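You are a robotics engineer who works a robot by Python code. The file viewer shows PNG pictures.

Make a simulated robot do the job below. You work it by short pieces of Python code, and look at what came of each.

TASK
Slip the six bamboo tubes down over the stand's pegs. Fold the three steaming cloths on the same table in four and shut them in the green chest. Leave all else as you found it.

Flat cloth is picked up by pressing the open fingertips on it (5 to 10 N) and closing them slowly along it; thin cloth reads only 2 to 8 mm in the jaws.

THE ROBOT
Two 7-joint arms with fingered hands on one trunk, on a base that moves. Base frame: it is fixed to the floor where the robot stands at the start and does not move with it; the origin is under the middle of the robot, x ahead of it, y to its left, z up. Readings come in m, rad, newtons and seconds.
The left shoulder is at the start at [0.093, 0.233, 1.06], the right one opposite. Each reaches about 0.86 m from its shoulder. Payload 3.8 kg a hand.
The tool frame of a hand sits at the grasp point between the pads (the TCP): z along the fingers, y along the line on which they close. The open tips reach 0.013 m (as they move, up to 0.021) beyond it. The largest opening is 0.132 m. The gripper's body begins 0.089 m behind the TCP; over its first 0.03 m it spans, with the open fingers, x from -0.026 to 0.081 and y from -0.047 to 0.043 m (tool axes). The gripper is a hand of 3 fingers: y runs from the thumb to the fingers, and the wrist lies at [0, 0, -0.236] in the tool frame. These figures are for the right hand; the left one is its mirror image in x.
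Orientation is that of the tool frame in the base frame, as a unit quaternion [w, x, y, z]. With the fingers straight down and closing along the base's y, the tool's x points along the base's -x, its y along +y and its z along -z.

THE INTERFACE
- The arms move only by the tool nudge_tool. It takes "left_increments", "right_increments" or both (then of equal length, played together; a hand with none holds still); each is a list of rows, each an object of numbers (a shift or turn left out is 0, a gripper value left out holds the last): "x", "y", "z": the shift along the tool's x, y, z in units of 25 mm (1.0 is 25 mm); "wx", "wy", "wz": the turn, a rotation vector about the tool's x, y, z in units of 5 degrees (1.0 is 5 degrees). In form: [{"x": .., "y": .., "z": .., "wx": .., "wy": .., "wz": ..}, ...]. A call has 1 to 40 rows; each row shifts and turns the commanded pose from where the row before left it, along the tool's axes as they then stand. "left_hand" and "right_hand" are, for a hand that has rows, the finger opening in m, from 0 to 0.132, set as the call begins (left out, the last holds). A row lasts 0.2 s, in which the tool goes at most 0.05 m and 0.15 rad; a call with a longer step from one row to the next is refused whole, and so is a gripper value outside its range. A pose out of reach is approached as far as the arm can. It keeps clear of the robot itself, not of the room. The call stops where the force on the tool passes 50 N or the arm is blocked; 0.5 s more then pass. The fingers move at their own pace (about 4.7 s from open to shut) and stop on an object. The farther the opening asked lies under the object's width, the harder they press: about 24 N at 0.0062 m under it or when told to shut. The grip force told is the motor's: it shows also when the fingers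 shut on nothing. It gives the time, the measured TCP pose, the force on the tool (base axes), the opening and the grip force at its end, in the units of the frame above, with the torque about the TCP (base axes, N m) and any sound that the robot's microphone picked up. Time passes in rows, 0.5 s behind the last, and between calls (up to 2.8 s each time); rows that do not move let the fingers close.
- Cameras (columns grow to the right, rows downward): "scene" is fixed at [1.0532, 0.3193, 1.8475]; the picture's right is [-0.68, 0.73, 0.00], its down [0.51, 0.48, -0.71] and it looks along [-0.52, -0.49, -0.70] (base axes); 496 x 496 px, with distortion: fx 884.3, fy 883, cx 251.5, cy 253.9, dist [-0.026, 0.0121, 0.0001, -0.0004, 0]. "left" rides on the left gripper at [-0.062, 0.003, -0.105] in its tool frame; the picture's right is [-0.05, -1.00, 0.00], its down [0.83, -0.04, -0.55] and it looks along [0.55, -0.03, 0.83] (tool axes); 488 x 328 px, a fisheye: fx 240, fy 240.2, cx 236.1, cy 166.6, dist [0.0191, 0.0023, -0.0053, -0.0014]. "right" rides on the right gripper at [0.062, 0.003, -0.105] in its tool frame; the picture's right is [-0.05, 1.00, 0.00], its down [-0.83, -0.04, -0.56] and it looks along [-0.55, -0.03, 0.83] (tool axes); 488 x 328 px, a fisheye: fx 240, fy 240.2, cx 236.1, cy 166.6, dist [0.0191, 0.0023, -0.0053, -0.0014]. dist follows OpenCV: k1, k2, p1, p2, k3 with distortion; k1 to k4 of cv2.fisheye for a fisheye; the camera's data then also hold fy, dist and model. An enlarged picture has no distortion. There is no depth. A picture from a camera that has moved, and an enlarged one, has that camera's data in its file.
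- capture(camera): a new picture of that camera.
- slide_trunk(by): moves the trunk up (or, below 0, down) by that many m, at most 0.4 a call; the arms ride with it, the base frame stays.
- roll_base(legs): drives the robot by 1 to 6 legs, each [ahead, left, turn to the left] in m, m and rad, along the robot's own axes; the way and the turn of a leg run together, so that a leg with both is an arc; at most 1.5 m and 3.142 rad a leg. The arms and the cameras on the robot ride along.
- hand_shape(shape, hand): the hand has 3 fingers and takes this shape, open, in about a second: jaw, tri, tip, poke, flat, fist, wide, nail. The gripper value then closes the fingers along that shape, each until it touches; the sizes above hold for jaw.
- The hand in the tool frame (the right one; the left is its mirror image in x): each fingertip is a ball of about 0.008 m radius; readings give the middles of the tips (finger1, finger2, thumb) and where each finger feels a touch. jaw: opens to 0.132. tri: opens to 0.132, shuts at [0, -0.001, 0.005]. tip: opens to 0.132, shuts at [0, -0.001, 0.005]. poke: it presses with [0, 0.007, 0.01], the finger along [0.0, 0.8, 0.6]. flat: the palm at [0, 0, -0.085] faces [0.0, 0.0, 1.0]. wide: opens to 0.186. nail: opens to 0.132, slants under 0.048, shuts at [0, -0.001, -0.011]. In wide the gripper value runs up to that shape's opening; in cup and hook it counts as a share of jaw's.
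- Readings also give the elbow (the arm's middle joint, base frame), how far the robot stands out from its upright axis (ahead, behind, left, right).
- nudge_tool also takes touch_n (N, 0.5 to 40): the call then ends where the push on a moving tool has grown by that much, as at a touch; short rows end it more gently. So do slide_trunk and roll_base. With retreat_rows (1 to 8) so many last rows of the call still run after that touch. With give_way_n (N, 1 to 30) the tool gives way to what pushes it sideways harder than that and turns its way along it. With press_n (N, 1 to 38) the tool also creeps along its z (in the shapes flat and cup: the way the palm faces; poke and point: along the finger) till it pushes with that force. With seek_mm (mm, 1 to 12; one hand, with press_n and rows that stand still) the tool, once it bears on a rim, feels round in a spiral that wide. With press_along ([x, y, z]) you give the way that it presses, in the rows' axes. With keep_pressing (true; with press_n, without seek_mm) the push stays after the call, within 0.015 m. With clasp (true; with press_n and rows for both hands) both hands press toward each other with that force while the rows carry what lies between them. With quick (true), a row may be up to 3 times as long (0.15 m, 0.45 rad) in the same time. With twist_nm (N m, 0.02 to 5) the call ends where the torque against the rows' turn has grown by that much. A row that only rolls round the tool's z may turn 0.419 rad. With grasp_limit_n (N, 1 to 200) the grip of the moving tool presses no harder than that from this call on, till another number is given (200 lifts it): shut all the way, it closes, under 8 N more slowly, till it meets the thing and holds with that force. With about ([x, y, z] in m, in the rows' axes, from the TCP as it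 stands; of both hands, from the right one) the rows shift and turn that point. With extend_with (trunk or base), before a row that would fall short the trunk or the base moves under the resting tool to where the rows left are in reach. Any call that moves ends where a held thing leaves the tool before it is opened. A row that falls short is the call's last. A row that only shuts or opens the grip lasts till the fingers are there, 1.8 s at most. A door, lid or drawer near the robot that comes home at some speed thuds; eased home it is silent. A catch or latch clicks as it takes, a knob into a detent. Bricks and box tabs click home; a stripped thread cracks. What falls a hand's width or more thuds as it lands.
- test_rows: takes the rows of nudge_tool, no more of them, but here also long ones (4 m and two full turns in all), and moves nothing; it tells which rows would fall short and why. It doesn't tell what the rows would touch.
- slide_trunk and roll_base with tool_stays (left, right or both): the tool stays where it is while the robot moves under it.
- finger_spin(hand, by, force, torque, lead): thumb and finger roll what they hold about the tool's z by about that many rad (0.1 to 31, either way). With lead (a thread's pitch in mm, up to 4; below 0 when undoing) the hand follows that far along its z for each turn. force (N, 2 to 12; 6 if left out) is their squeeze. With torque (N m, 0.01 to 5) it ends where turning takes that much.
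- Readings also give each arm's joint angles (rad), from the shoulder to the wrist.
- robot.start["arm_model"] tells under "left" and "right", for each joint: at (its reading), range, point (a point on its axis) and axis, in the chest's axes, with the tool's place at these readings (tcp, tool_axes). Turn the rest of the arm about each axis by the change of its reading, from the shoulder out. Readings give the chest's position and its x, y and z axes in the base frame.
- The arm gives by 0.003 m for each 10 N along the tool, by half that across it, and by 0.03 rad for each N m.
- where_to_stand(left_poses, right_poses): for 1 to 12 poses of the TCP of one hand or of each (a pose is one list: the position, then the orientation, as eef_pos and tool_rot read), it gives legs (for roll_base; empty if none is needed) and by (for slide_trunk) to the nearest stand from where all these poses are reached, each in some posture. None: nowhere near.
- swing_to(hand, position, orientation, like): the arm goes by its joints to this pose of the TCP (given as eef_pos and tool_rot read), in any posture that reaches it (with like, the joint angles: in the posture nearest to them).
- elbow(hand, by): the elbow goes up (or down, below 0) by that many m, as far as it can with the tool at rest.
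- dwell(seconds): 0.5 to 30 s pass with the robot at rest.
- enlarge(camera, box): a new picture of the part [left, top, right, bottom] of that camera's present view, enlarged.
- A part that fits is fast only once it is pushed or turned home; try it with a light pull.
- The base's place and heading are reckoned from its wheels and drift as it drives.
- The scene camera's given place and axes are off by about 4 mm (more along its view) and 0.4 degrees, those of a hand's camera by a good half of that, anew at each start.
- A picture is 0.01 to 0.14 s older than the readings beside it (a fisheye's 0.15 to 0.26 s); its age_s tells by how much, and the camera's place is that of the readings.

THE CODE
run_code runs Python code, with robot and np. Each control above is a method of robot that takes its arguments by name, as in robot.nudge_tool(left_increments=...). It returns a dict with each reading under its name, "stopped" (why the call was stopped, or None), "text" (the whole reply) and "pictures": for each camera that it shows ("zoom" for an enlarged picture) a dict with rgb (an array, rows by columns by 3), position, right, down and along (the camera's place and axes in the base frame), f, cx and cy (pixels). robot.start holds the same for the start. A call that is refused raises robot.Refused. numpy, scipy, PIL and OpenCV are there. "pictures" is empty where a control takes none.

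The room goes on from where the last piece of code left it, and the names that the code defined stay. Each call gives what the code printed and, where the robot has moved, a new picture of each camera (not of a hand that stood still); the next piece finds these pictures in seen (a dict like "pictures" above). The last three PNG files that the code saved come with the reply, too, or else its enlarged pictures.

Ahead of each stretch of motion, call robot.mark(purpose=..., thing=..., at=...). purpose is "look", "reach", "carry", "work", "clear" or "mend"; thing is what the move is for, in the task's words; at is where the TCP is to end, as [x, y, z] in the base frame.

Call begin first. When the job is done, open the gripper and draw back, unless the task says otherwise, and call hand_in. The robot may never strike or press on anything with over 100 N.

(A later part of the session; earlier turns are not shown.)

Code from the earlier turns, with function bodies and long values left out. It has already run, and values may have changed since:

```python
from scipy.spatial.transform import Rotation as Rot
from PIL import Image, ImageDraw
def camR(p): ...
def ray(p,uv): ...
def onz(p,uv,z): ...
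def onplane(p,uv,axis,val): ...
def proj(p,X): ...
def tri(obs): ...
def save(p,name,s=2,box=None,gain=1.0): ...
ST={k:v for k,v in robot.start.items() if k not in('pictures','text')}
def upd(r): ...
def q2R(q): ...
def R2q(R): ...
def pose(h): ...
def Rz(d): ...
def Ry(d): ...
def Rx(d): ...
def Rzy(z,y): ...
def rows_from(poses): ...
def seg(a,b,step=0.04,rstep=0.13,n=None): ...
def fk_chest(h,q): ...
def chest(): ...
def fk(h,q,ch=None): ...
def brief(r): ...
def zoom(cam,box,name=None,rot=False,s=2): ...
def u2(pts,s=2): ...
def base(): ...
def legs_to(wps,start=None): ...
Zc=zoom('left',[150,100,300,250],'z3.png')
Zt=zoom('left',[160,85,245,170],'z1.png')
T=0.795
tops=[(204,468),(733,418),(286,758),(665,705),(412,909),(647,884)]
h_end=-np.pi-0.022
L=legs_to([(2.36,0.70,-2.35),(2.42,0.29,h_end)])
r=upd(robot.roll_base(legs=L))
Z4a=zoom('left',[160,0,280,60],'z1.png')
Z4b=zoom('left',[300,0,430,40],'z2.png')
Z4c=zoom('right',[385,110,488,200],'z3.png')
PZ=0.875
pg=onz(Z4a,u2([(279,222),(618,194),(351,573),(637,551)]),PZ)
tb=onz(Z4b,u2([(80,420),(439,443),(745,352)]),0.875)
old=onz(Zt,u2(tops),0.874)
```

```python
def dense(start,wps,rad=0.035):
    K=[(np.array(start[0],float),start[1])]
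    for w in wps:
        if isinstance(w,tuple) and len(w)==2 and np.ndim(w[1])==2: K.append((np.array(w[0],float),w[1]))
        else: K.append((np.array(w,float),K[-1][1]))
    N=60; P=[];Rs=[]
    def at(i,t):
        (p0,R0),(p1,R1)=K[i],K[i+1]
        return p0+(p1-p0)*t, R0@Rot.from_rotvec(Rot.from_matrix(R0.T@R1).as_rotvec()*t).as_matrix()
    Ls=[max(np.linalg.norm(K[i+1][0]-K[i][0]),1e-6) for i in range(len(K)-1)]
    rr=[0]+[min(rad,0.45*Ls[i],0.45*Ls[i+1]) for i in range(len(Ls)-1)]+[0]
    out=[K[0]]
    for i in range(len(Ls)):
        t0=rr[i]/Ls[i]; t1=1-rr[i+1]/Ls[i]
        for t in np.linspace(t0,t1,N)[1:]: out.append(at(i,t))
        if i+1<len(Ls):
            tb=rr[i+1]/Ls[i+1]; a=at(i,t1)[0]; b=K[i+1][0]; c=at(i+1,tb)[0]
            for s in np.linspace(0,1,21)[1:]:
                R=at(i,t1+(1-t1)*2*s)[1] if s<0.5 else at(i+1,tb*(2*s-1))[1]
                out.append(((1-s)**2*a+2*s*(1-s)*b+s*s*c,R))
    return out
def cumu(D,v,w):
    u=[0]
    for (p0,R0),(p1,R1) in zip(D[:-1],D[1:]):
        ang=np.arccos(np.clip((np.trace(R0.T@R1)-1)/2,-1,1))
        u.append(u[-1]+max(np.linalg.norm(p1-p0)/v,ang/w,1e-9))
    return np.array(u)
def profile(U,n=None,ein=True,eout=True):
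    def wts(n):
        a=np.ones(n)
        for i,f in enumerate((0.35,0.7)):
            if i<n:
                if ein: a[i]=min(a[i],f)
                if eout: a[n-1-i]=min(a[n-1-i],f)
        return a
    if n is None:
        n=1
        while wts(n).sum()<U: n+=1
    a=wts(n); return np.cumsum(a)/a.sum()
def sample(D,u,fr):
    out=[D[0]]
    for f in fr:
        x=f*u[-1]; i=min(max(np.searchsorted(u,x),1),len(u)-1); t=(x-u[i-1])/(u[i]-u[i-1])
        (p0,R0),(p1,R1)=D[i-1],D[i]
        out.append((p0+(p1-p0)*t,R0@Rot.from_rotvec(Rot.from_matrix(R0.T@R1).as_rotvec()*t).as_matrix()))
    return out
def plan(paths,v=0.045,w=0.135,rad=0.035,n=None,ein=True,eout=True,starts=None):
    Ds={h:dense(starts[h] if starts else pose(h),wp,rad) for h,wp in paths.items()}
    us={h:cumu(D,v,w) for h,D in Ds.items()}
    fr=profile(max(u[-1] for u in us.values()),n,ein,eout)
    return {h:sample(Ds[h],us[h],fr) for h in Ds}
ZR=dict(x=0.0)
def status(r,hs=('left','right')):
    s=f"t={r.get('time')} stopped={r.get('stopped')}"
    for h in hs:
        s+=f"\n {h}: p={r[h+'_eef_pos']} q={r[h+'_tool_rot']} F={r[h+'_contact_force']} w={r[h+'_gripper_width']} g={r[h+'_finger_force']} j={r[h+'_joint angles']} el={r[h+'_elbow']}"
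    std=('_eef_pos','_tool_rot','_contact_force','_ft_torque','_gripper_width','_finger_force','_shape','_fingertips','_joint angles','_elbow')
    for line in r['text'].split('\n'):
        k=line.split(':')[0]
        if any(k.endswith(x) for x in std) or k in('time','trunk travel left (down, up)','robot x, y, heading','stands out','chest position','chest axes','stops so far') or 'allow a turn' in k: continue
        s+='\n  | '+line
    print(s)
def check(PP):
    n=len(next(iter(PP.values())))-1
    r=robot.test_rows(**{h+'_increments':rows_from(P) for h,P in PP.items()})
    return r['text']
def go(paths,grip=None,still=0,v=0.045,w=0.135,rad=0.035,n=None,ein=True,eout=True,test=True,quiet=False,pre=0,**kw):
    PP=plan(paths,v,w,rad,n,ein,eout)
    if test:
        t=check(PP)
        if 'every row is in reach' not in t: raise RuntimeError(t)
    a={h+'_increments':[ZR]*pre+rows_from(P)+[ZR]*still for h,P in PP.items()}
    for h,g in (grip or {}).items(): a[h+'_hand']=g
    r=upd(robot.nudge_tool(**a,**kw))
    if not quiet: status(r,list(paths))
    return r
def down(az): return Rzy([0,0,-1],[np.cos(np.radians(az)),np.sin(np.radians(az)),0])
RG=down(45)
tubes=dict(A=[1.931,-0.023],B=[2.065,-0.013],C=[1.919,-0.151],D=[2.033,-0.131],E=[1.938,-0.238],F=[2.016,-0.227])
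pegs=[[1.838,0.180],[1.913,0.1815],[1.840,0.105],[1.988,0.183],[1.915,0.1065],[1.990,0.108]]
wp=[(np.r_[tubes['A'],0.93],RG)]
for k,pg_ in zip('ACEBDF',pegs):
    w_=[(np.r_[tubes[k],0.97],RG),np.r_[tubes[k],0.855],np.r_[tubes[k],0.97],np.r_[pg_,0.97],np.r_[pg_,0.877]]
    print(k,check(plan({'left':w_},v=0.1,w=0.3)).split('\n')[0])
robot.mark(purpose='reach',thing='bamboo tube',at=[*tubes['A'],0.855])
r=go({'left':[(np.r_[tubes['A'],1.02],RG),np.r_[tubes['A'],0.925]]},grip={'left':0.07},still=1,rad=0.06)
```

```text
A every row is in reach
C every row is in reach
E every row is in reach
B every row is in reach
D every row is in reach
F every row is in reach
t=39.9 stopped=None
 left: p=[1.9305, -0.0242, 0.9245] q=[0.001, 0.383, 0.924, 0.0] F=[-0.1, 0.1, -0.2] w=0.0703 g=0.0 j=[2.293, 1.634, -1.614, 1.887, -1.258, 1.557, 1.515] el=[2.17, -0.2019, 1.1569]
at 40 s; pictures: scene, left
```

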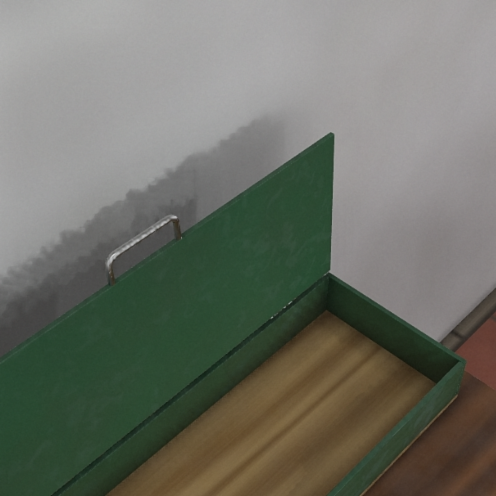

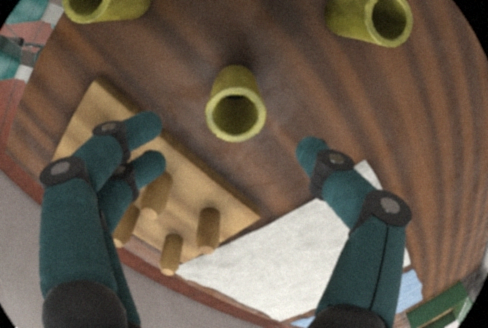

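```python
def circ(c,r,n=72):
    a=np.linspace(0,2*np.pi,n+1); return np.c_[c[0]+r*np.cos(a),c[1]+r*np.sin(a),np.full(n+1,c[2])]
def overlay(p,name,curves=(),pts=(),s=2):
    im=Image.fromarray(p['rgb']); im=im.resize((int(im.width*s),int(im.height*s)),Image.LANCZOS); d=ImageDraw.Draw(im)
    for c in curves:
        uv=(proj(p,c)+0.5)*s-0.5; d.line([tuple(x) for x in uv],fill=(255,0,0),width=1)
    for q in pts:
        u,v=(proj(p,q)+0.5)*s-0.5; d.line([(u-6,v),(u+6,v)],fill=(255,0,255)); d.line([(u,v-6),(u,v+6)],fill=(255,0,255))
    im.save(name)
def tipsw(h):
    p,R=pose(h); return p+np.array(ST[h+'_fingertips'])@R.T
L5=seen['left']
Z5=zoom('left',[120,50,340,200])
tA=np.r_[tubes['A'],0.875]
overlay(Z5,'z1.png',[circ(tA,0.0205),circ(tA,0.015),circ(tA-[0,0,0.08],0.0205)],list(tipsw('left')))
Z5p=zoom('left',[105,160,235,285])
overlay(Z5p,'z2.png',[circ(np.r_[q,0.875],0.0078) for q in pegs])
print(ST['left_fingertips'])
```

```text
[[-0.012, 0.0435, 0.006], [0.0117, 0.0432, 0.006], [-0.0004, -0.0445, 0.0055]]
at 40 s; pictures: z1.png, z2.png
```

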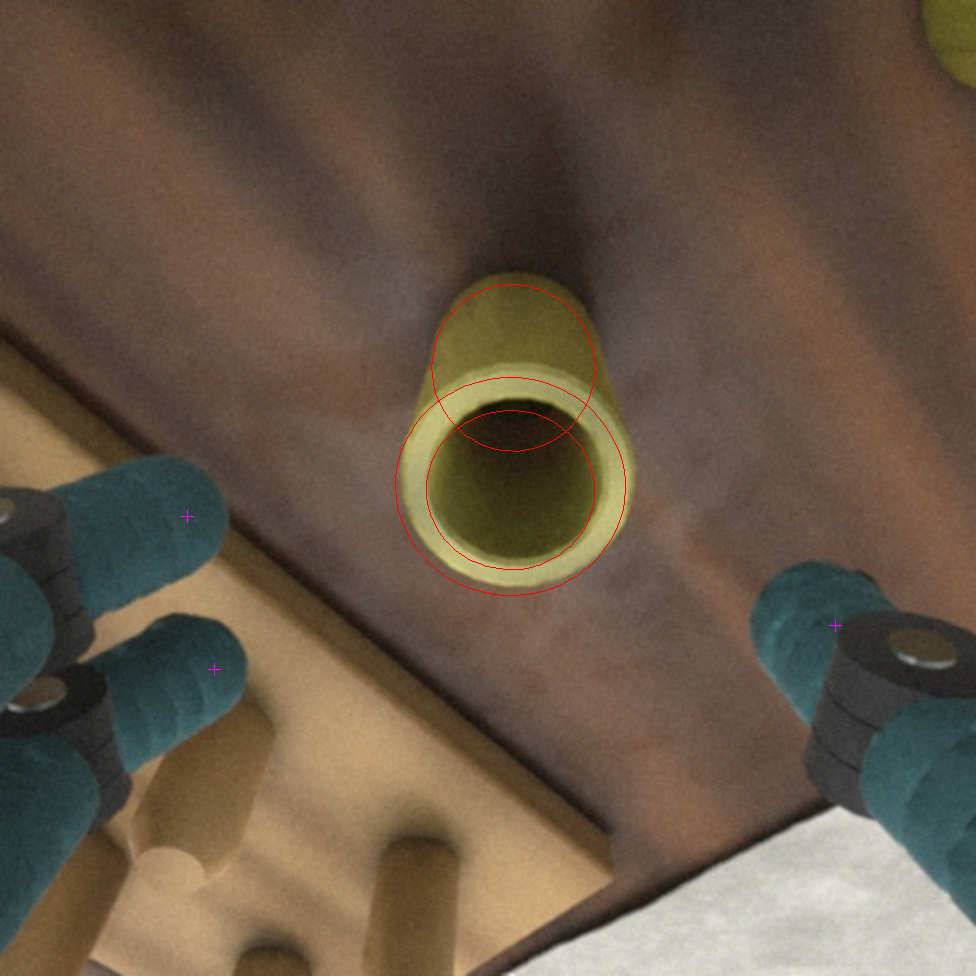

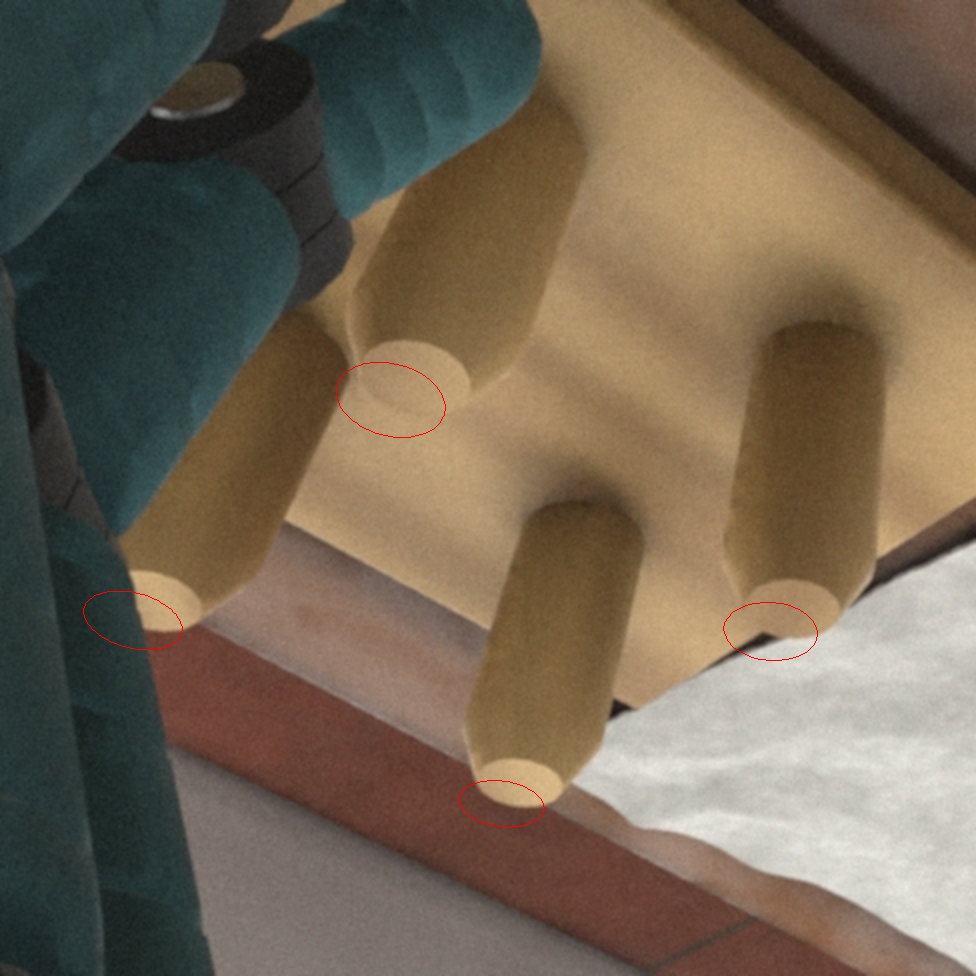

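```python
from scipy.ndimage import map_coordinates, gaussian_filter
from scipy.optimize import minimize
CO={'left':np.array([0.0026,0.0002,0.0]),'right':np.zeros(3)}
def fix(p,h='left'):
    q=dict(p); q['position']=np.array(p['position'])+camR(p)@CO[h]; return q
def ring_score(G,p,c,ro,ri,d=0.0007):
    def val(r):
        uv=proj(p,circ(c,r,90)); return map_coordinates(G,[uv[:,1],uv[:,0]],order=1,mode='nearest')
    return np.mean(val(ri+d)-val(ri-d))+np.mean(val(ro-d)-val(ro+d))
def fit_tube(p,c0,free_z=True,ro=0.0208,ri=0.0149,span=0.008):
    G=gaussian_filter(p['rgb'][...,1].astype(float),1.0); c0=np.array(c0,float)
    best=max(((ring_score(G,p,c0+[dx,dy,0],ro,ri,0.0015),dx,dy) for dx in np.arange(-span,span+1e-6,0.001) for dy in np.arange(-span,span+1e-6,0.001)))
    f=lambda x:-ring_score(G,p,c0+np.array([x[0],x[1],x[2] if free_z else 0])*1e-3,ro,ri)
    x0=np.array([best[1]*1e3,best[2]*1e3,0])
    o=minimize(f,x0,method='Nelder-Mead',options=dict(initial_simplex=np.vstack([x0,x0+np.diag([.6,.6,1.5])]),xatol=0.02,fatol=0.01))
    return c0+o.x*[1,1,free_z]*1e-3,-o.fun
Z5f=fix(Z5)
for ro,ri in((0.0205,0.015),(0.0208,0.0149),(0.021,0.015)): print(ro,ri,fit_tube(Z5f,tA,True,ro,ri))
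print('tube tri',tri([(fix(Z4b),u2((80,420))),(Z5f,u2((516,478)))]))
Z5pf=fix(Z5p);Z4af=fix(Z4a)
for a,b in (((618,194),(414,377)),((637,551),(791,608)),((351,573),(520,783)),((279,222),(153,601))):
    print(tri([(Z4af,u2(a)),(Z5pf,u2(b))]))
c,_=fit_tube(Z5f,tA)
overlay(Z5f,'z1.png',[circ(c,0.0208),circ(c,0.0149),circ(c-[0,0,0.08],0.0208)],list(tipsw('left')))
```

```text
0.0205 0.015 (array([ 1.9302, -0.0272,  0.8759]), np.float64(123.36462539539124))
0.0208 0.0149 (array([ 1.93  , -0.0271,  0.8748]), np.float64(119.11405447955298))
0.021 0.015 (array([ 1.9296, -0.0268,  0.8735]), np.float64(117.74179432259801))
tube tri (array([ 1.9298, -0.0265,  0.8706]), [0.0003, 0.0003])
(array([1.9122, 0.1038, 0.8697]), [0.0006, 0.0006])
(array([1.8363, 0.1022, 0.8692]), [0.001, 0.001])
(array([1.8347, 0.1778, 0.8698]), [0.001, 0.001])
(array([1.9107, 0.1795, 0.8704]), [0.0009, 0.0009])
at 40 s; pictures: z1.png
```

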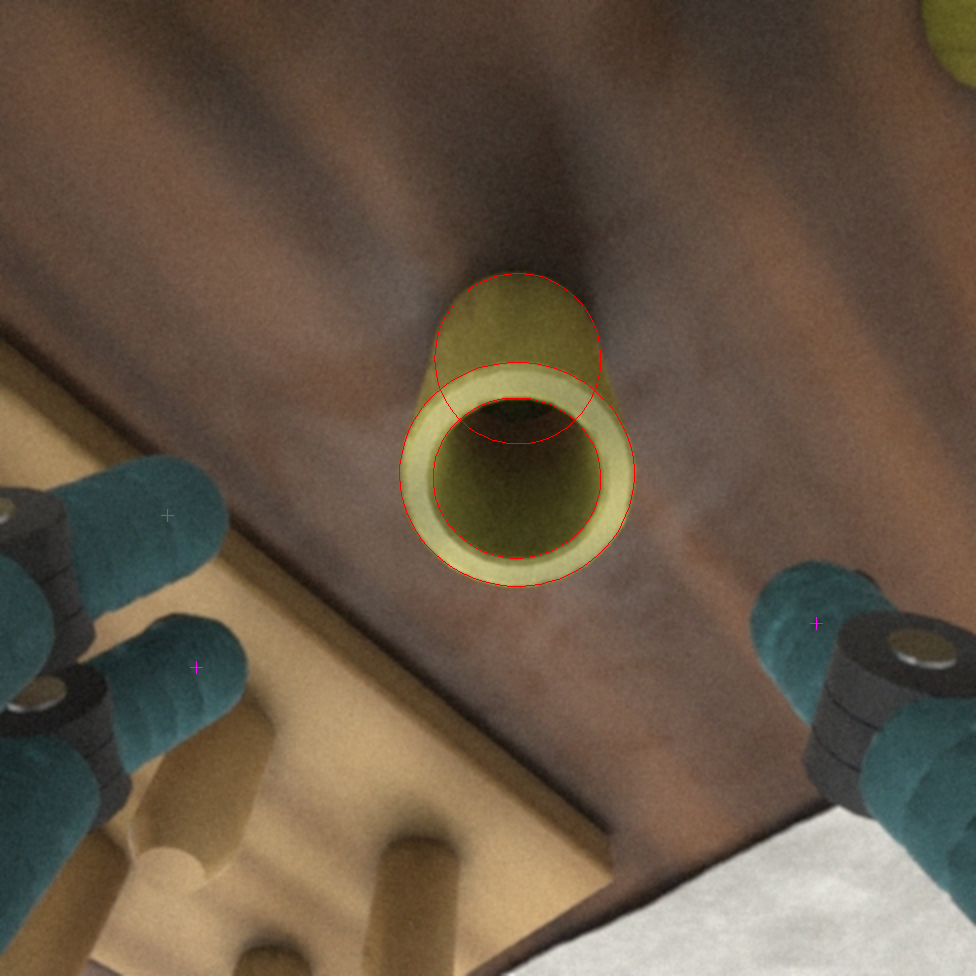

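```python
pegs=[[1.8347,0.1778],[1.9105,0.1794],[1.8363,0.1023],[1.986,0.181],[1.912,0.1038],[1.9875,0.1054]]
ZG=0.859
c=np.array([1.930,-0.027])
r=go({'left':[(np.r_[c,0.895],RG),np.r_[c,ZG]]},grip={'left':0.06},v=0.03)
r=upd(robot.nudge_tool(left_increments=[ZR],left_hand=0.0,grasp_limit_n=10)); status(r,['left'])
print(r['left_fingertips'])
if 0.03<r['left_gripper_width']<0.046 and r['left_finger_force']>5:
    robot.mark(purpose='carry',thing='bamboo tube',at=[*pegs[0],0.879])
    r=go({'left':[(np.r_[c,0.975],RG),np.r_[pegs[0],0.975],np.r_[pegs[0],0.952]]},still=1,rad=0.025)
```

```text
t=41.4 stopped=None
 left: p=[1.9306, -0.027, 0.8596] q=[0.001, 0.383, 0.924, 0.0] F=[0.1, 0.1, -0.1] w=0.0597 g=0.0 j=[2.159, 1.627, -1.649, 1.934, -1.346, 1.403, 1.529] el=[2.1659, -0.2051, 1.1399]
t=43.2 stopped=None
 left: p=[1.9305, -0.0267, 0.8593] q=[0.001, 0.383, 0.924, 0.0] F=[-0.1, 0.1, -0.1] w=0.0334 g=9.9 j=[2.159, 1.627, -1.649, 1.934, -1.346, 1.401, 1.529] el=[2.1659, -0.2051, 1.1399]
  | left_mean force: [0.11, 0.05, -0.03]
  | left_touch: [[-0.0076, 0.0197, 0.0048], [0.0087, 0.02, 0.0049], [0.0002, -0.0179, 0.0045]]
  | right_mean force: [-0.17, -0.35, 0.01]
[[-0.0126, 0.0252, 0.0054], [0.0125, 0.0253, 0.0047], [0.0004, -0.0244, 0.0037]]
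t=45.7 stopped=None
 left: p=[1.8346, 0.1781, 0.9528] q=[-0.001, 0.383, 0.924, -0.001] F=[-0.4, 0.2, -0.2] w=0.0333 g=9.7 j=[2.34, 0.979, -1.543, 1.403, -1.222, 1.599, 1.712] el=[2.0362, -0.0432, 1.1701]
  | left_touch: [[-0.0077, 0.0201, 0.0055], [0.0099, 0.0197, 0.0047], [0.0, -0.0194, 0.0043]]
at 46 s; pictures: scene, left
```

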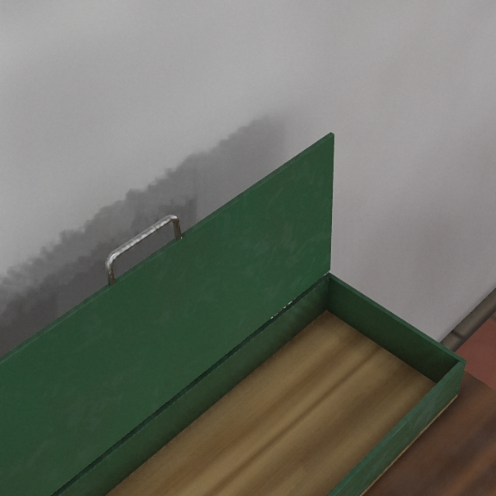

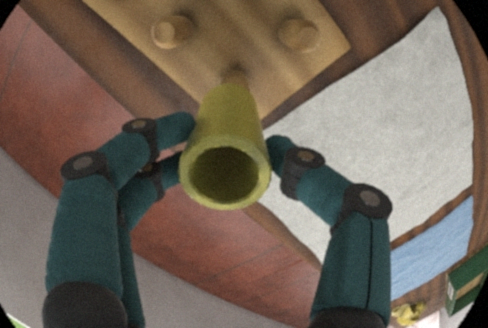

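```python
Z6=fix(zoom('left',[135,5,335,215]))
p,R=pose('left')
top,sc_=fit_tube(Z6,p+[0,0,0.016]); print('top',top,top-p,sc_)
Z6b=fix(zoom('left',[190,50,280,140]))
overlay(Z6,'z1.png',[circ(top,0.0208),circ(top,0.0149),circ(top-[0,0,0.08],0.0208)]+[circ(np.r_[q,0.870],0.0078) for q in pegs],list(tipsw('left')))
overlay(Z6b,'z2.png',[circ(top-[0,0,0.08],0.0208),circ(np.r_[pegs[0],0.815],0.013),circ(np.r_[pegs[0],0.858],0.013)])
```

```text
top [1.8359 0.1798 0.9715] [0.0013 0.0017 0.0187] 78.2291131282464
at 46 s; pictures: z1.png, z2.png
```

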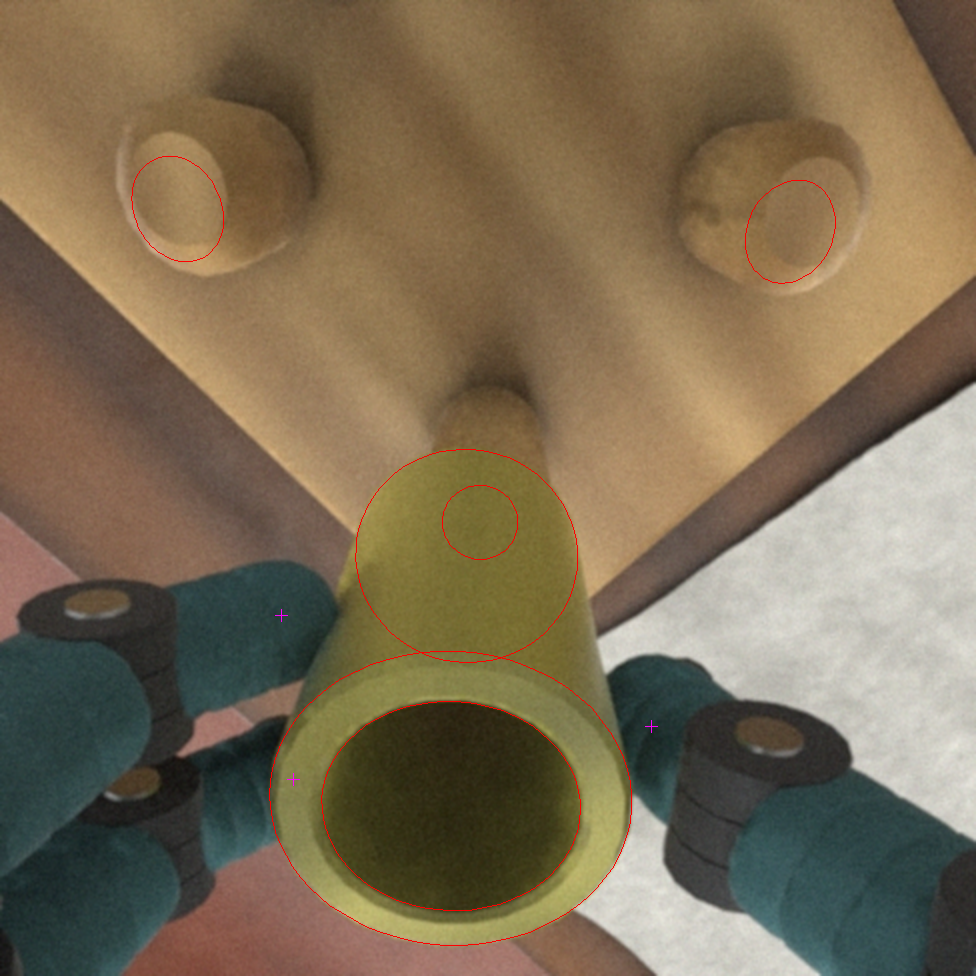

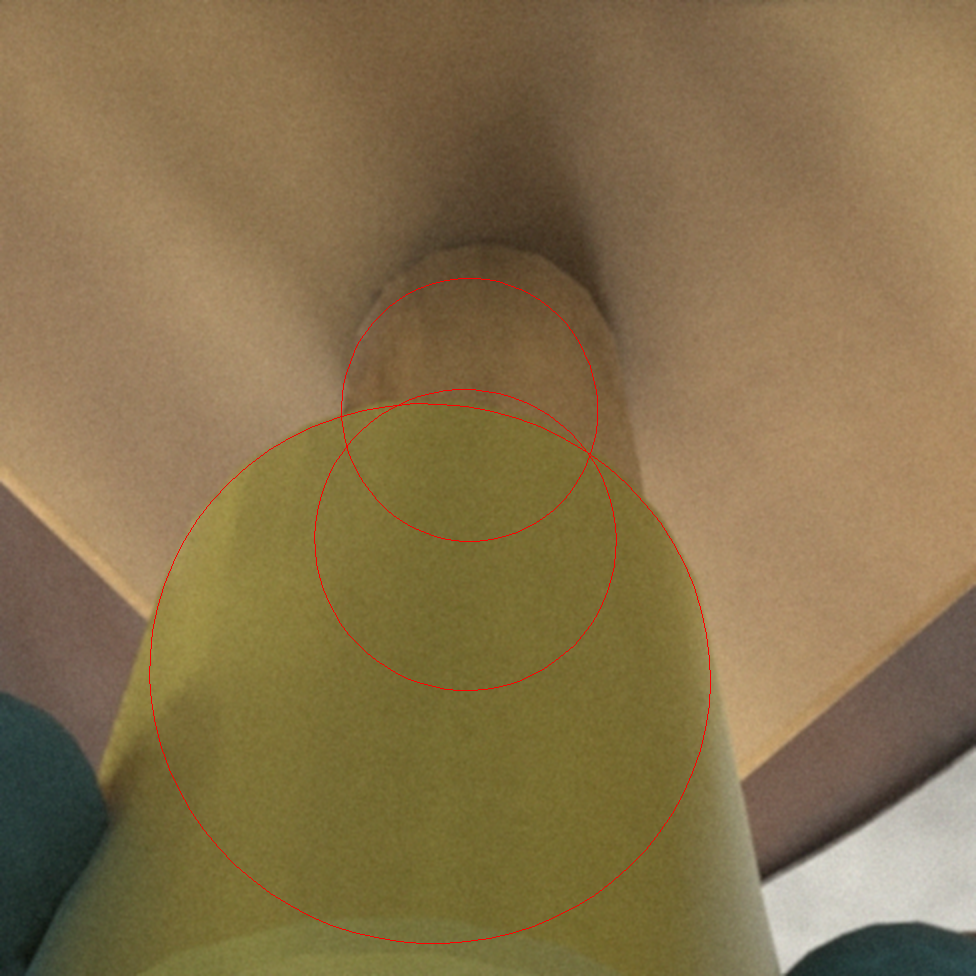

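```python
for z in(0.870,0.873,0.876):
    a=onz(Z6,u2([(179,187),(812,211)]),z); m=a.mean(0); d=a[0]-a[1]
    print(z,a[:,:2].ravel(),np.linalg.norm(d)/2**.5,'target',m[:2]+np.array([-d[1],d[0]])/2)
print('foot',onz(Z6b,u2((482,242)),0.817)[:2]+0.013*np.array([-.707,.707]))
print(tri([(Z5pf,u2((153,601))),(Z6,u2((179,187)))]),tri([(Z5pf,u2((791,608))),(Z6,u2((812,211)))]))
```

```text
0.87 [1.9125 0.1765 1.8366 0.0977] 0.07735119033133772 target [1.8352 0.175 ]
0.873 [1.912  0.1758 1.8373 0.0983] 0.07611236814192586 target [1.8359 0.1744]
0.876 [1.9114 0.1751 1.838  0.0989] 0.07487354595251415 target [1.8366 0.1737]
foot [1.837  0.1748]
(array([1.9114, 0.1755, 0.8735]), [0.0005, 0.0005]) (array([1.8377, 0.0985, 0.8728]), [0.0005, 0.0005])
at 46 s; pictures: none, as the robot has not moved
```

```python
e1=np.array([np.cos(0.016),np.sin(0.016)]); e2=np.array([e1[1],-e1[0]]); PIT=0.0757
p0=np.array([1.8364,0.1745])
pegs=[p0,p0+PIT*e1,p0+PIT*e2,p0+2*PIT*e1,p0+PIT*(e1+e2),p0+PIT*(2*e1+e2)]
off=np.array([0.0013,0.0017])
t=pegs[0]-off
r=go({'left':[(np.r_[t,0.942],RG),np.r_[t,0.872]]},v=0.008,rad=0.003,ein=False,eout=False,touch_n=4)
```

```text
t=49.7 stopped=stopped in row 11 (left hand): the force on the tool changed by as much as was asked; the commanded pose now lies on the row's line, as far along as the tool got
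 left: p=[1.8352, 0.1726, 0.8788] q=[-0.001, 0.383, 0.924, 0.0] F=[-0.4, -0.3, 0.7] w=0.0333 g=10.2 j=[2.234, 0.99, -1.59, 1.485, -1.292, 1.457, 1.742] el=[2.03, -0.0528, 1.1401]
  | left_touch: [[-0.0077, 0.0197, 0.0052], [0.009, 0.0207, 0.0049], [0.0004, -0.0192, 0.004]]
  | stopped in row 11 (left hand): the force on the tool changed by as much as was asked; the commanded pose now lies on the row's line, as far along as the tool got
at 50 s; pictures: scene, left
```

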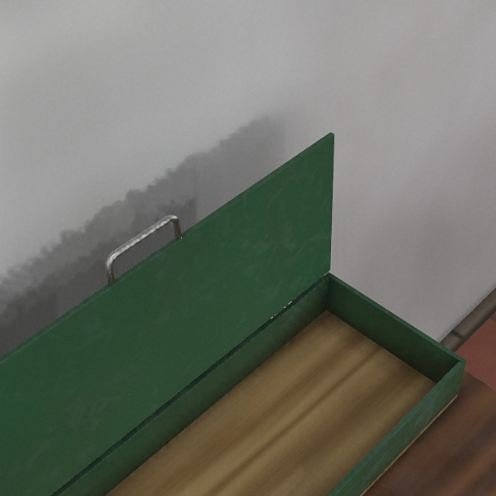

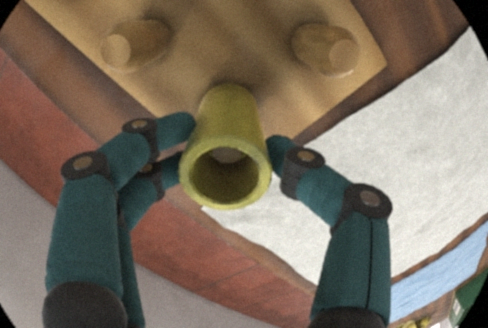

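```python
def zoom_at(h,X,half,name=None):
    p=robot.capture(camera=h)['pictures'][h]; u,v=proj(fix(p,h),X)
    b=[int(max(0,u-half)),int(max(0,v-half)),int(min(488,u+half)),int(min(328,v+half))]
    return fix(zoom(h,b,name),h)
DL=np.array([-0.001,-0.004])
def release_and_fetch(k,peg):
    robot.mark(purpose='clear',thing='bamboo tube',at=[*pose('left')[0][:2],0.935])
    upd(robot.nudge_tool(left_increments=[ZR],left_hand=0.054))
    c0=np.array(tubes[k])+DL; p=pose('left')[0]
    robot.mark(purpose='reach',thing='bamboo tube',at=[*c0,ZG])
    go({'left':[(np.r_[p[:2],0.94],RG),np.r_[c0,0.94],np.r_[c0,0.91]]},grip={'left':0.062},still=1,rad=0.02,quiet=True)
    Z=zoom_at('left',np.r_[c0,0.86],70)
    c,s=fit_tube(Z,np.r_[c0,0.874]); print('tube',k,c,s,'prior',c0)
    overlay(Z,'z1.png',[circ(c,0.0208),circ(c,0.0149)],s=1)
    if s<45 or abs(c[2]-0.875)>0.006: raise RuntimeError('poor fit')
    c=c[:2]
    go({'left':[(np.r_[c,0.892],RG),np.r_[c,ZG]]},grip={'left':0.054},v=0.03,quiet=True)
    r=upd(robot.nudge_tool(left_increments=[ZR],left_hand=0.0,grasp_limit_n=10)); status(r,['left'])
    assert 0.03<r['left_gripper_width']<0.046 and r['left_finger_force']>5
    robot.mark(purpose='carry',thing='bamboo tube',at=[*peg,0.879])
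    t=peg-off
    go({'left':[(np.r_[c,0.977],RG),np.r_[t,0.977],np.r_[t,0.95]]},still=1,rad=0.02)
    return look_peg(peg)
def look_peg(peg):
    p,R=pose('left')
    Z=fix(zoom('left',[135,5,335,215])); top,s=fit_tube(Z,p+[0.001,0.001,0.018]); print('held',top-p,s)
    overlay(Z,'z2.png',[circ(top,0.0208),circ(top-[0,0,0.08],0.0208)]+[circ(np.r_[q,0.874],0.0078) for q in pegs])
    Zb=fix(zoom('left',[190,50,280,140]))
    overlay(Zb,'z3.png',[circ(top-[0,0,0.08],0.0208),circ(np.r_[peg,0.818],0.013)])
    return top-p,Z,Zb
o,Z6,Z6b=release_and_fetch('C',pegs[1])
```

```text
tube C [ 1.9184 -0.154   0.8733] 119.48515667140617 prior [ 1.918 -0.155]
t=56.5 stopped=None
 left: p=[1.9176, -0.154, 0.859] q=[-0.001, 0.383, 0.924, 0.001] F=[-0.1, 0.1, 0.2] w=0.0347 g=7.2 j=[2.028, 1.763, -1.597, 1.674, -1.326, 1.424, 1.124] el=[2.2058, -0.2261, 1.132]
  | left_mean force: [-0.12, 0.02, -0.07]
  | left_touch: [[-0.0096, 0.0194, 0.0045], [0.0077, 0.0194, 0.0048], [0.0014, -0.0192, 0.0042]]
  | right_mean force: [-0.22, -0.54, 0.08]
t=59.5 stopped=None
 left: p=[1.9106, 0.1751, 0.948] q=[0.003, 0.383, 0.924, -0.002] F=[-0.2, 0.1, -0.5] w=0.0342 g=10.1 j=[2.351, 1.119, -1.511, 1.763, -1.204, 1.566, 1.93] el=[2.058, -0.0829, 1.1779]
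  | left_touch: [[-0.0091, 0.0188, 0.0044], [0.0076, 0.0202, 0.005], [0.0006, -0.0188, 0.0041]]
held [0.0001 0.0025 0.0182] 71.87046858050796
at 60 s; pictures: scene, left, z1.png, z2.png, z3.png
```

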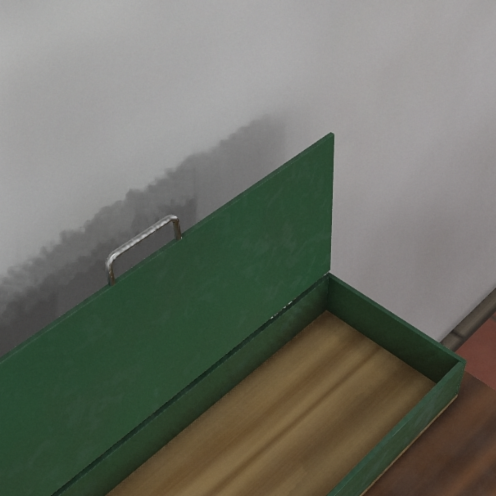

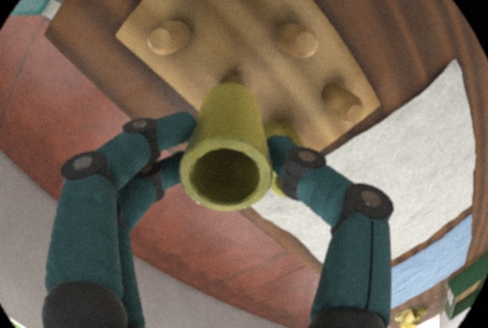

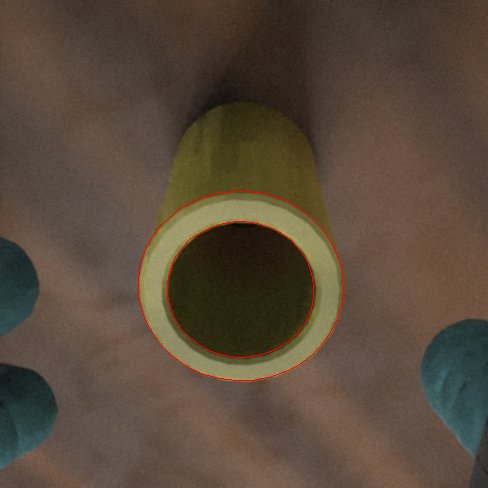

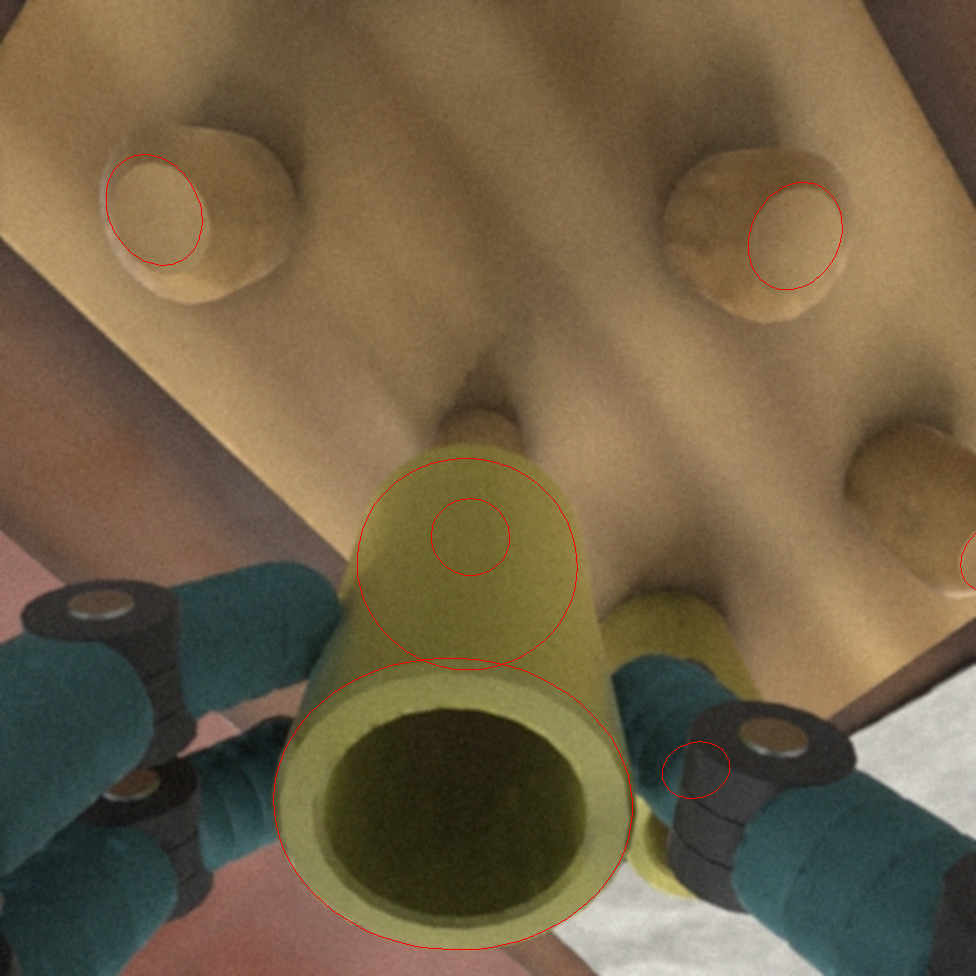

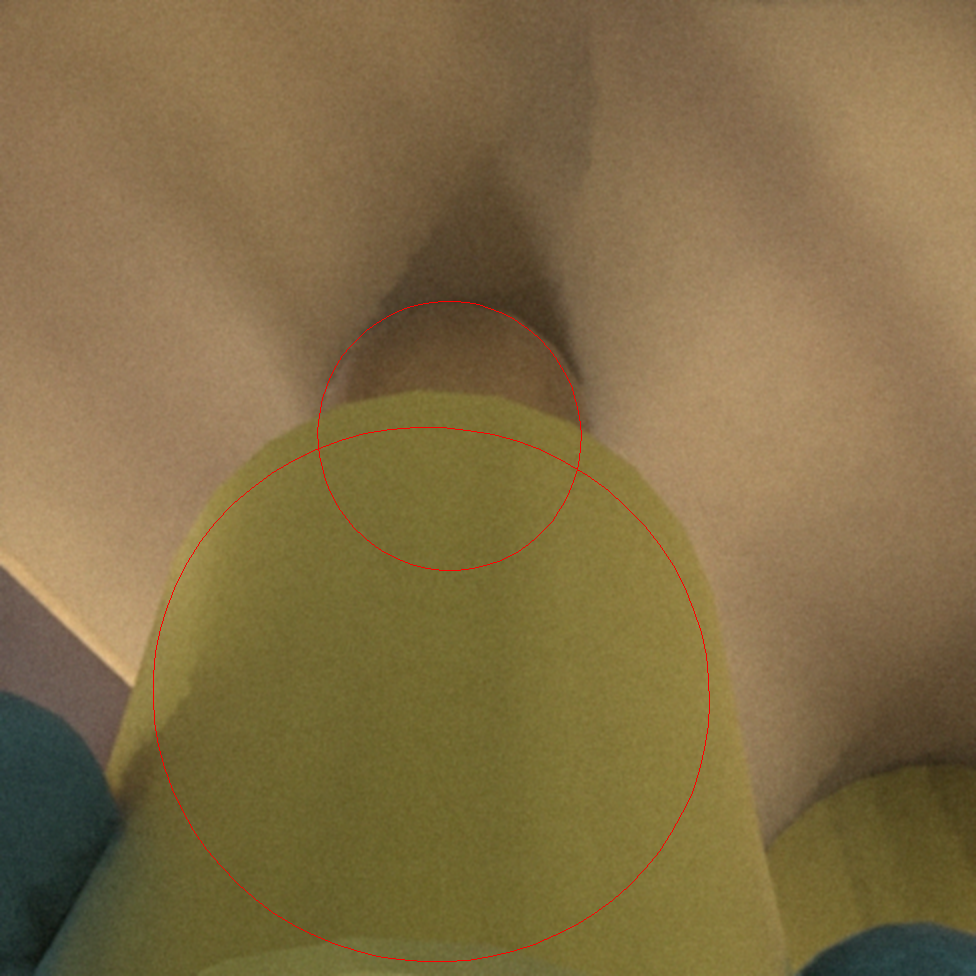

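```python
def fit_bottom(Zb,c0):
    im=gaussian_filter(Zb['rgb'].astype(float),(1.5,1.5,0)); G=(im[...,1]-0.85*im[...,0])/(im[...,0]+im[...,1]+1)
    o=np.array(Zb['position']); a0=np.arctan2(o[1]-c0[1],o[0]-c0[0]); a=a0+np.linspace(-1.15,1.15,60)
    def sc(x):
        c=c0+[x[0],x[1],0]
        def val(r):
            uv=proj(Zb,np.c_[c[0]+r*np.cos(a),c[1]+r*np.sin(a),np.full(len(a),c[2])]); return map_coordinates(G,[uv[:,1],uv[:,0]],order=1,mode='nearest')
        return np.mean(val(0.0208-0.0006)-val(0.0208+0.0006))
    g=np.arange(-0.008,0.0081,0.0004)
    s,dx,dy=max((sc((dx,dy)),dx,dy) for dx in g for dy in g)
    return c0+[dx,dy,0],s
def slip(peg,o,Zb,dp=(0,0)):
    p,R=pose('left'); b,s=fit_bottom(Zb,p+o-[0,0,0.08]); ob=(b-p)[:2]; print('bottom offset',ob,s)
    assert s>0.03 and np.linalg.norm(ob)<0.007
    t=peg+np.array(dp)-(0.8*ob+0.2*o[:2])
    r=go({'left':[(np.r_[t,0.941],RG),np.r_[t,0.872]]},v=0.008,rad=0.003,ein=False,eout=False,touch_n=4)
    assert r['left_eef_pos'][2]<0.883
o_=slip(pegs[1],o,Z6b,(-0.0005,-0.0005))
o,Z6,Z6b=release_and_fetch('E',pegs[2])
```

```text
bottom offset [0.0017 0.0005] 0.042665594259724306
t=63.2 stopped=stopped in row 10 (left hand): the force on the tool changed by as much as was asked; the commanded pose now lies on the row's line, as far along as the tool got
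 left: p=[1.9099, 0.174, 0.8781] q=[-0.001, 0.383, 0.924, 0.0] F=[-0.2, -0.2, 0.8] w=0.0342 g=9.7 j=[2.255, 1.115, -1.578, 1.833, -1.306, 1.421, 1.962] el=[2.0501, -0.0879, 1.1511]
  | left_touch: [[-0.0088, 0.0192, 0.006], [0.0076, 0.0198, 0.005], [0.0007, -0.0197, 0.0042]]
  | stopped in row 10 (left hand): the force on the tool changed by as much as was asked; the commanded pose now lies on the row's line, as far along as the tool got
tube E [ 1.9366 -0.2413  0.8778] 116.1473282384616 prior [ 1.937 -0.242]
t=70.3 stopped=None
 left: p=[1.9365, -0.2411, 0.8585] q=[-0.001, 0.383, 0.924, 0.001] F=[0.0, 0.3, 0.0] w=0.0334 g=9.8 j=[1.955, 1.852, -1.592, 1.508, -1.297, 1.422, 0.859] el=[2.2339, -0.235, 1.13]
  | left_mean force: [0.11, 0.25, 0.08]
  | left_touch: [[-0.0094, 0.019, 0.0048], [0.0082, 0.02, 0.0052], [0.0003, -0.0193, 0.0032]]
  | right_mean force: [-0.25, -0.56, -0.02]
t=73.3 stopped=None
 left: p=[1.8334, 0.097, 0.9483] q=[0.003, 0.379, 0.926, -0.002] F=[0.0, 0.0, -0.4] w=0.0331 g=9.5 j=[2.225, 1.148, -1.417, 1.454, -1.304, 1.677, 1.613] el=[2.056, -0.098, 1.1469]
  | left_touch: [[-0.0094, 0.0187, 0.0052], [0.0077, 0.02, 0.0049], [-0.0001, -0.0195, 0.0047]]
held [0.0004 0.0027 0.0165] 52.72652785504914
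at 73 s; pictures: scene, left, z1.png, z2.png, z3.png
```

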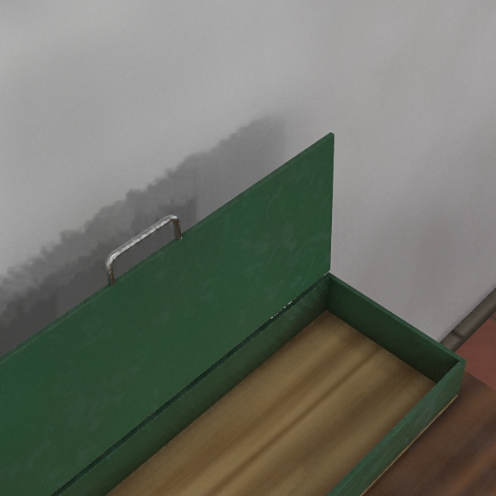

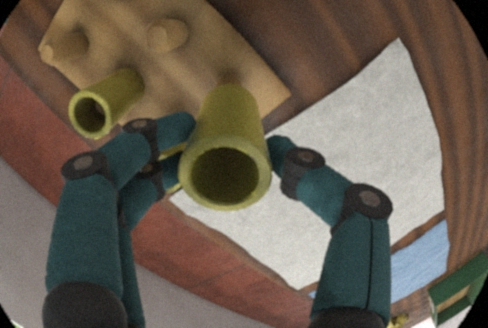

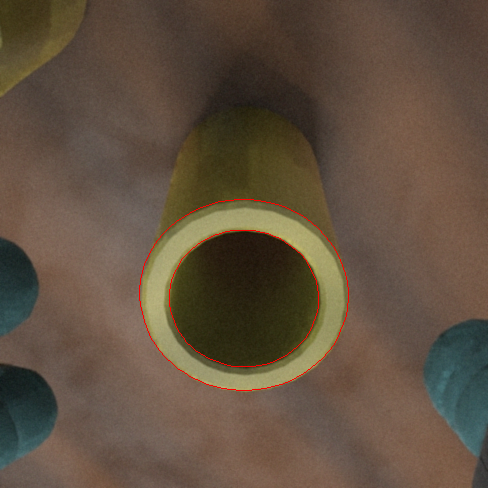

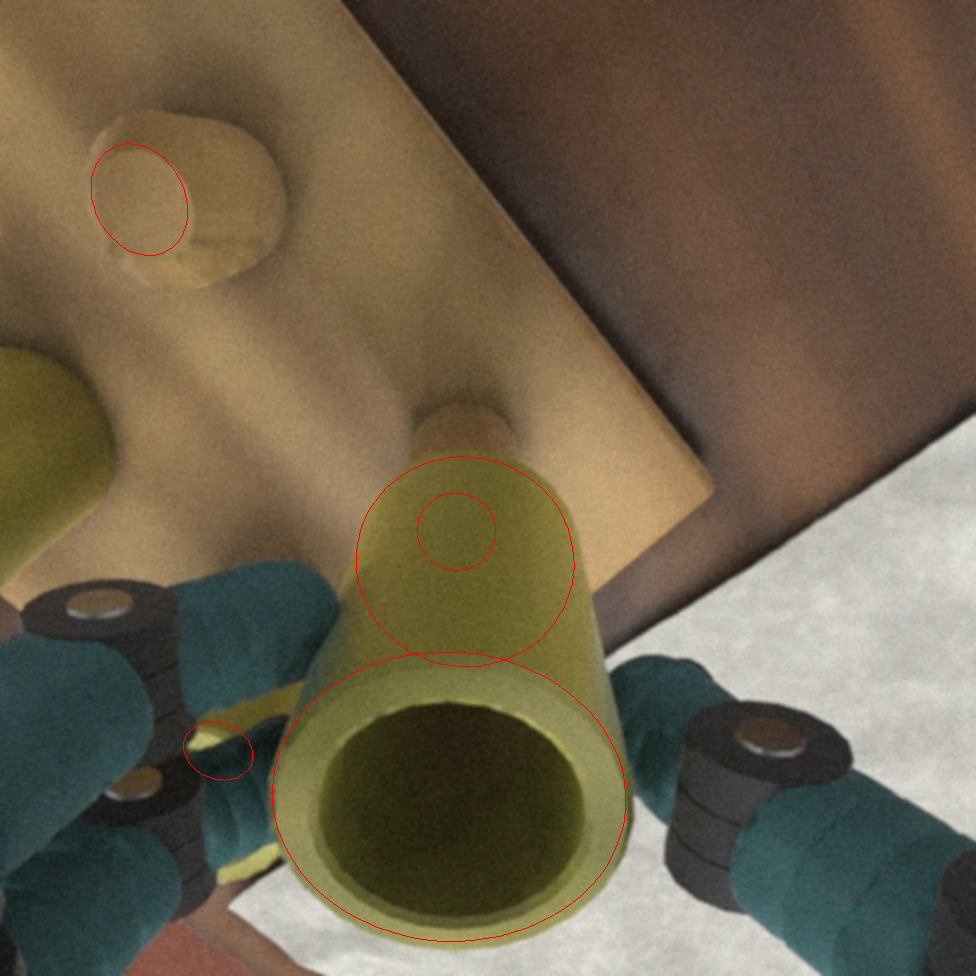

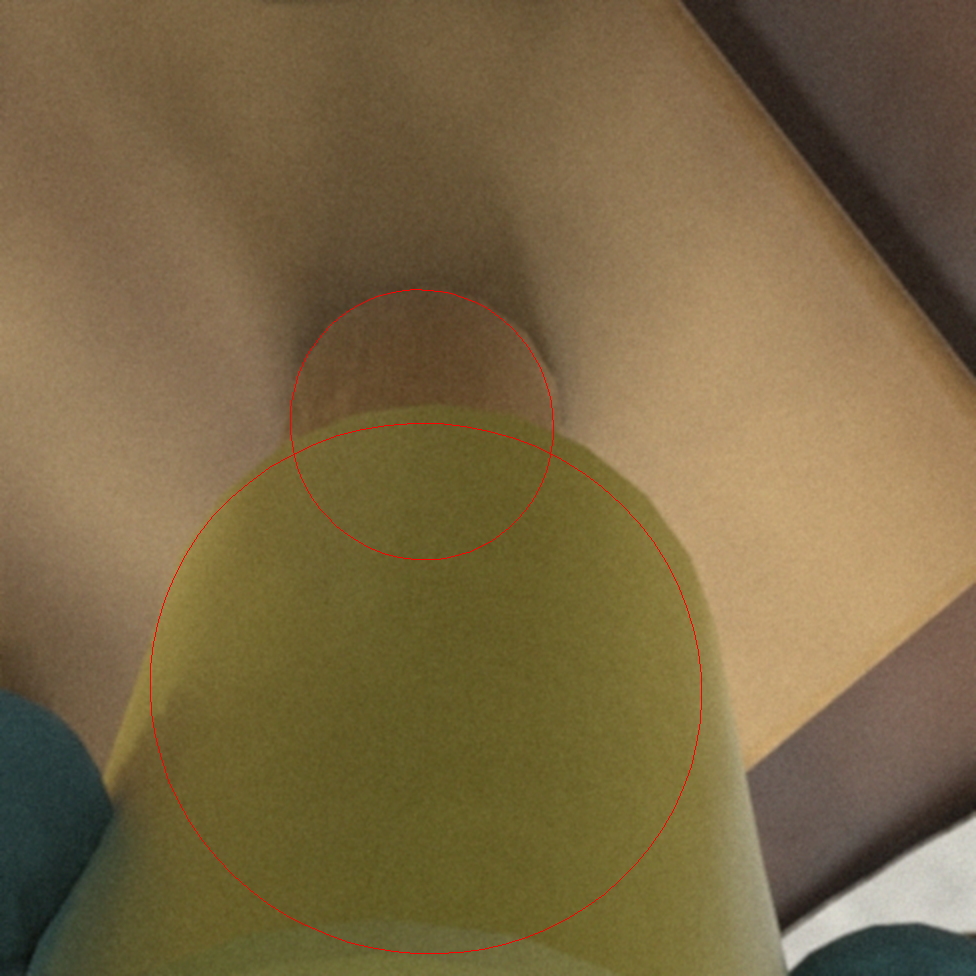

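```python
CMD={'left':(np.r_[pegs[2]-off,0.95],RG),'right':None}
def cpose(h): return CMD[h] if CMD.get(h) is not None else pose(h)
def go(paths,grip=None,still=0,v=0.045,w=0.135,rad=0.035,n=None,ein=True,eout=True,test=True,quiet=False,pre=0,**kw):
    PP=plan(paths,v,w,rad,n,ein,eout,starts={h:cpose(h) for h in paths})
    if test:
        t=check(PP)
        if 'every row is in reach' not in t: raise RuntimeError(t)
    a={h+'_increments':[ZR]*pre+rows_from(P)+[ZR]*still for h,P in PP.items()}
    for h,g in (grip or {}).items(): a[h+'_hand']=g
    r=upd(robot.nudge_tool(**a,**kw))
    for h in paths: CMD[h]=None if (r['stopped'] or 'press_n' in kw or 'give_way_n' in kw or 'short' in r['text']) else PP[h][-1]
    if not quiet or r['stopped']: status(r,list(paths))
    return r
slip(pegs[2],o,Z6b)
o,Z6,Z6b=release_and_fetch('B',pegs[3])
```

```text
bottom offset [0.0008 0.0011] 0.03822175722302341
t=77.1 stopped=stopped in row 10 (left hand): the force on the tool changed by as much as was asked; the commanded pose now lies on the row's line, as far along as the tool got
 left: p=[1.8347, 0.0973, 0.8772] q=[0.003, 0.379, 0.926, -0.002] F=[-0.3, 0.0, 0.6] w=0.0336 g=9.8 j=[2.103, 1.152, -1.438, 1.531, -1.374, 1.546, 1.642] el=[2.0522, -0.1061, 1.117]
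  | left_touch: [[-0.009, 0.0188, 0.0055], [0.0075, 0.0204, 0.0046], [-0.0004, -0.0184, 0.0036]]
  | stopped in row 10 (left hand): the force on the tool changed by as much as was asked; the commanded pose now lies on the row's line, as far along as the tool got
tube B [ 2.063  -0.0183  0.876 ] 121.10165358200365 prior [ 2.064 -0.017]
t=83.7 stopped=None
 left: p=[2.0628, -0.0198, 0.8587] q=[-0.001, 0.382, 0.924, 0.0] F=[0.1, -0.1, -0.1] w=0.0348 g=7.3 j=[1.923, 1.944, -1.361, 2.428, -1.353, 1.398, 1.717] el=[2.262, -0.239, 1.1401]
  | left_mean force: [0.07, -0.08, -0.02]
  | left_touch: [[-0.0094, 0.018, 0.0042], [0.0074, 0.0194, 0.0047], [0.0004, -0.0185, 0.0046]]
  | right_mean force: [-0.19, -0.65, -0.02]
t=86.4 stopped=None
 left: p=[1.9873, 0.1743, 0.9495] q=[-0.001, 0.382, 0.924, -0.001] F=[-0.3, 0.1, -0.6] w=0.0338 g=10.6 j=[2.279, 1.215, -1.332, 2.065, -1.194, 1.606, 2.162] el=[2.072, -0.1119, 1.1647]
  | left_touch: [[-0.0083, 0.0178, 0.0055], [0.0076, 0.0199, 0.0049], [0.0002, -0.0194, 0.0044]]
held [-0.0007  0.0022  0.0194] 92.1982811199925
at 86 s; pictures: scene, left, z1.png, z2.png, z3.png
```

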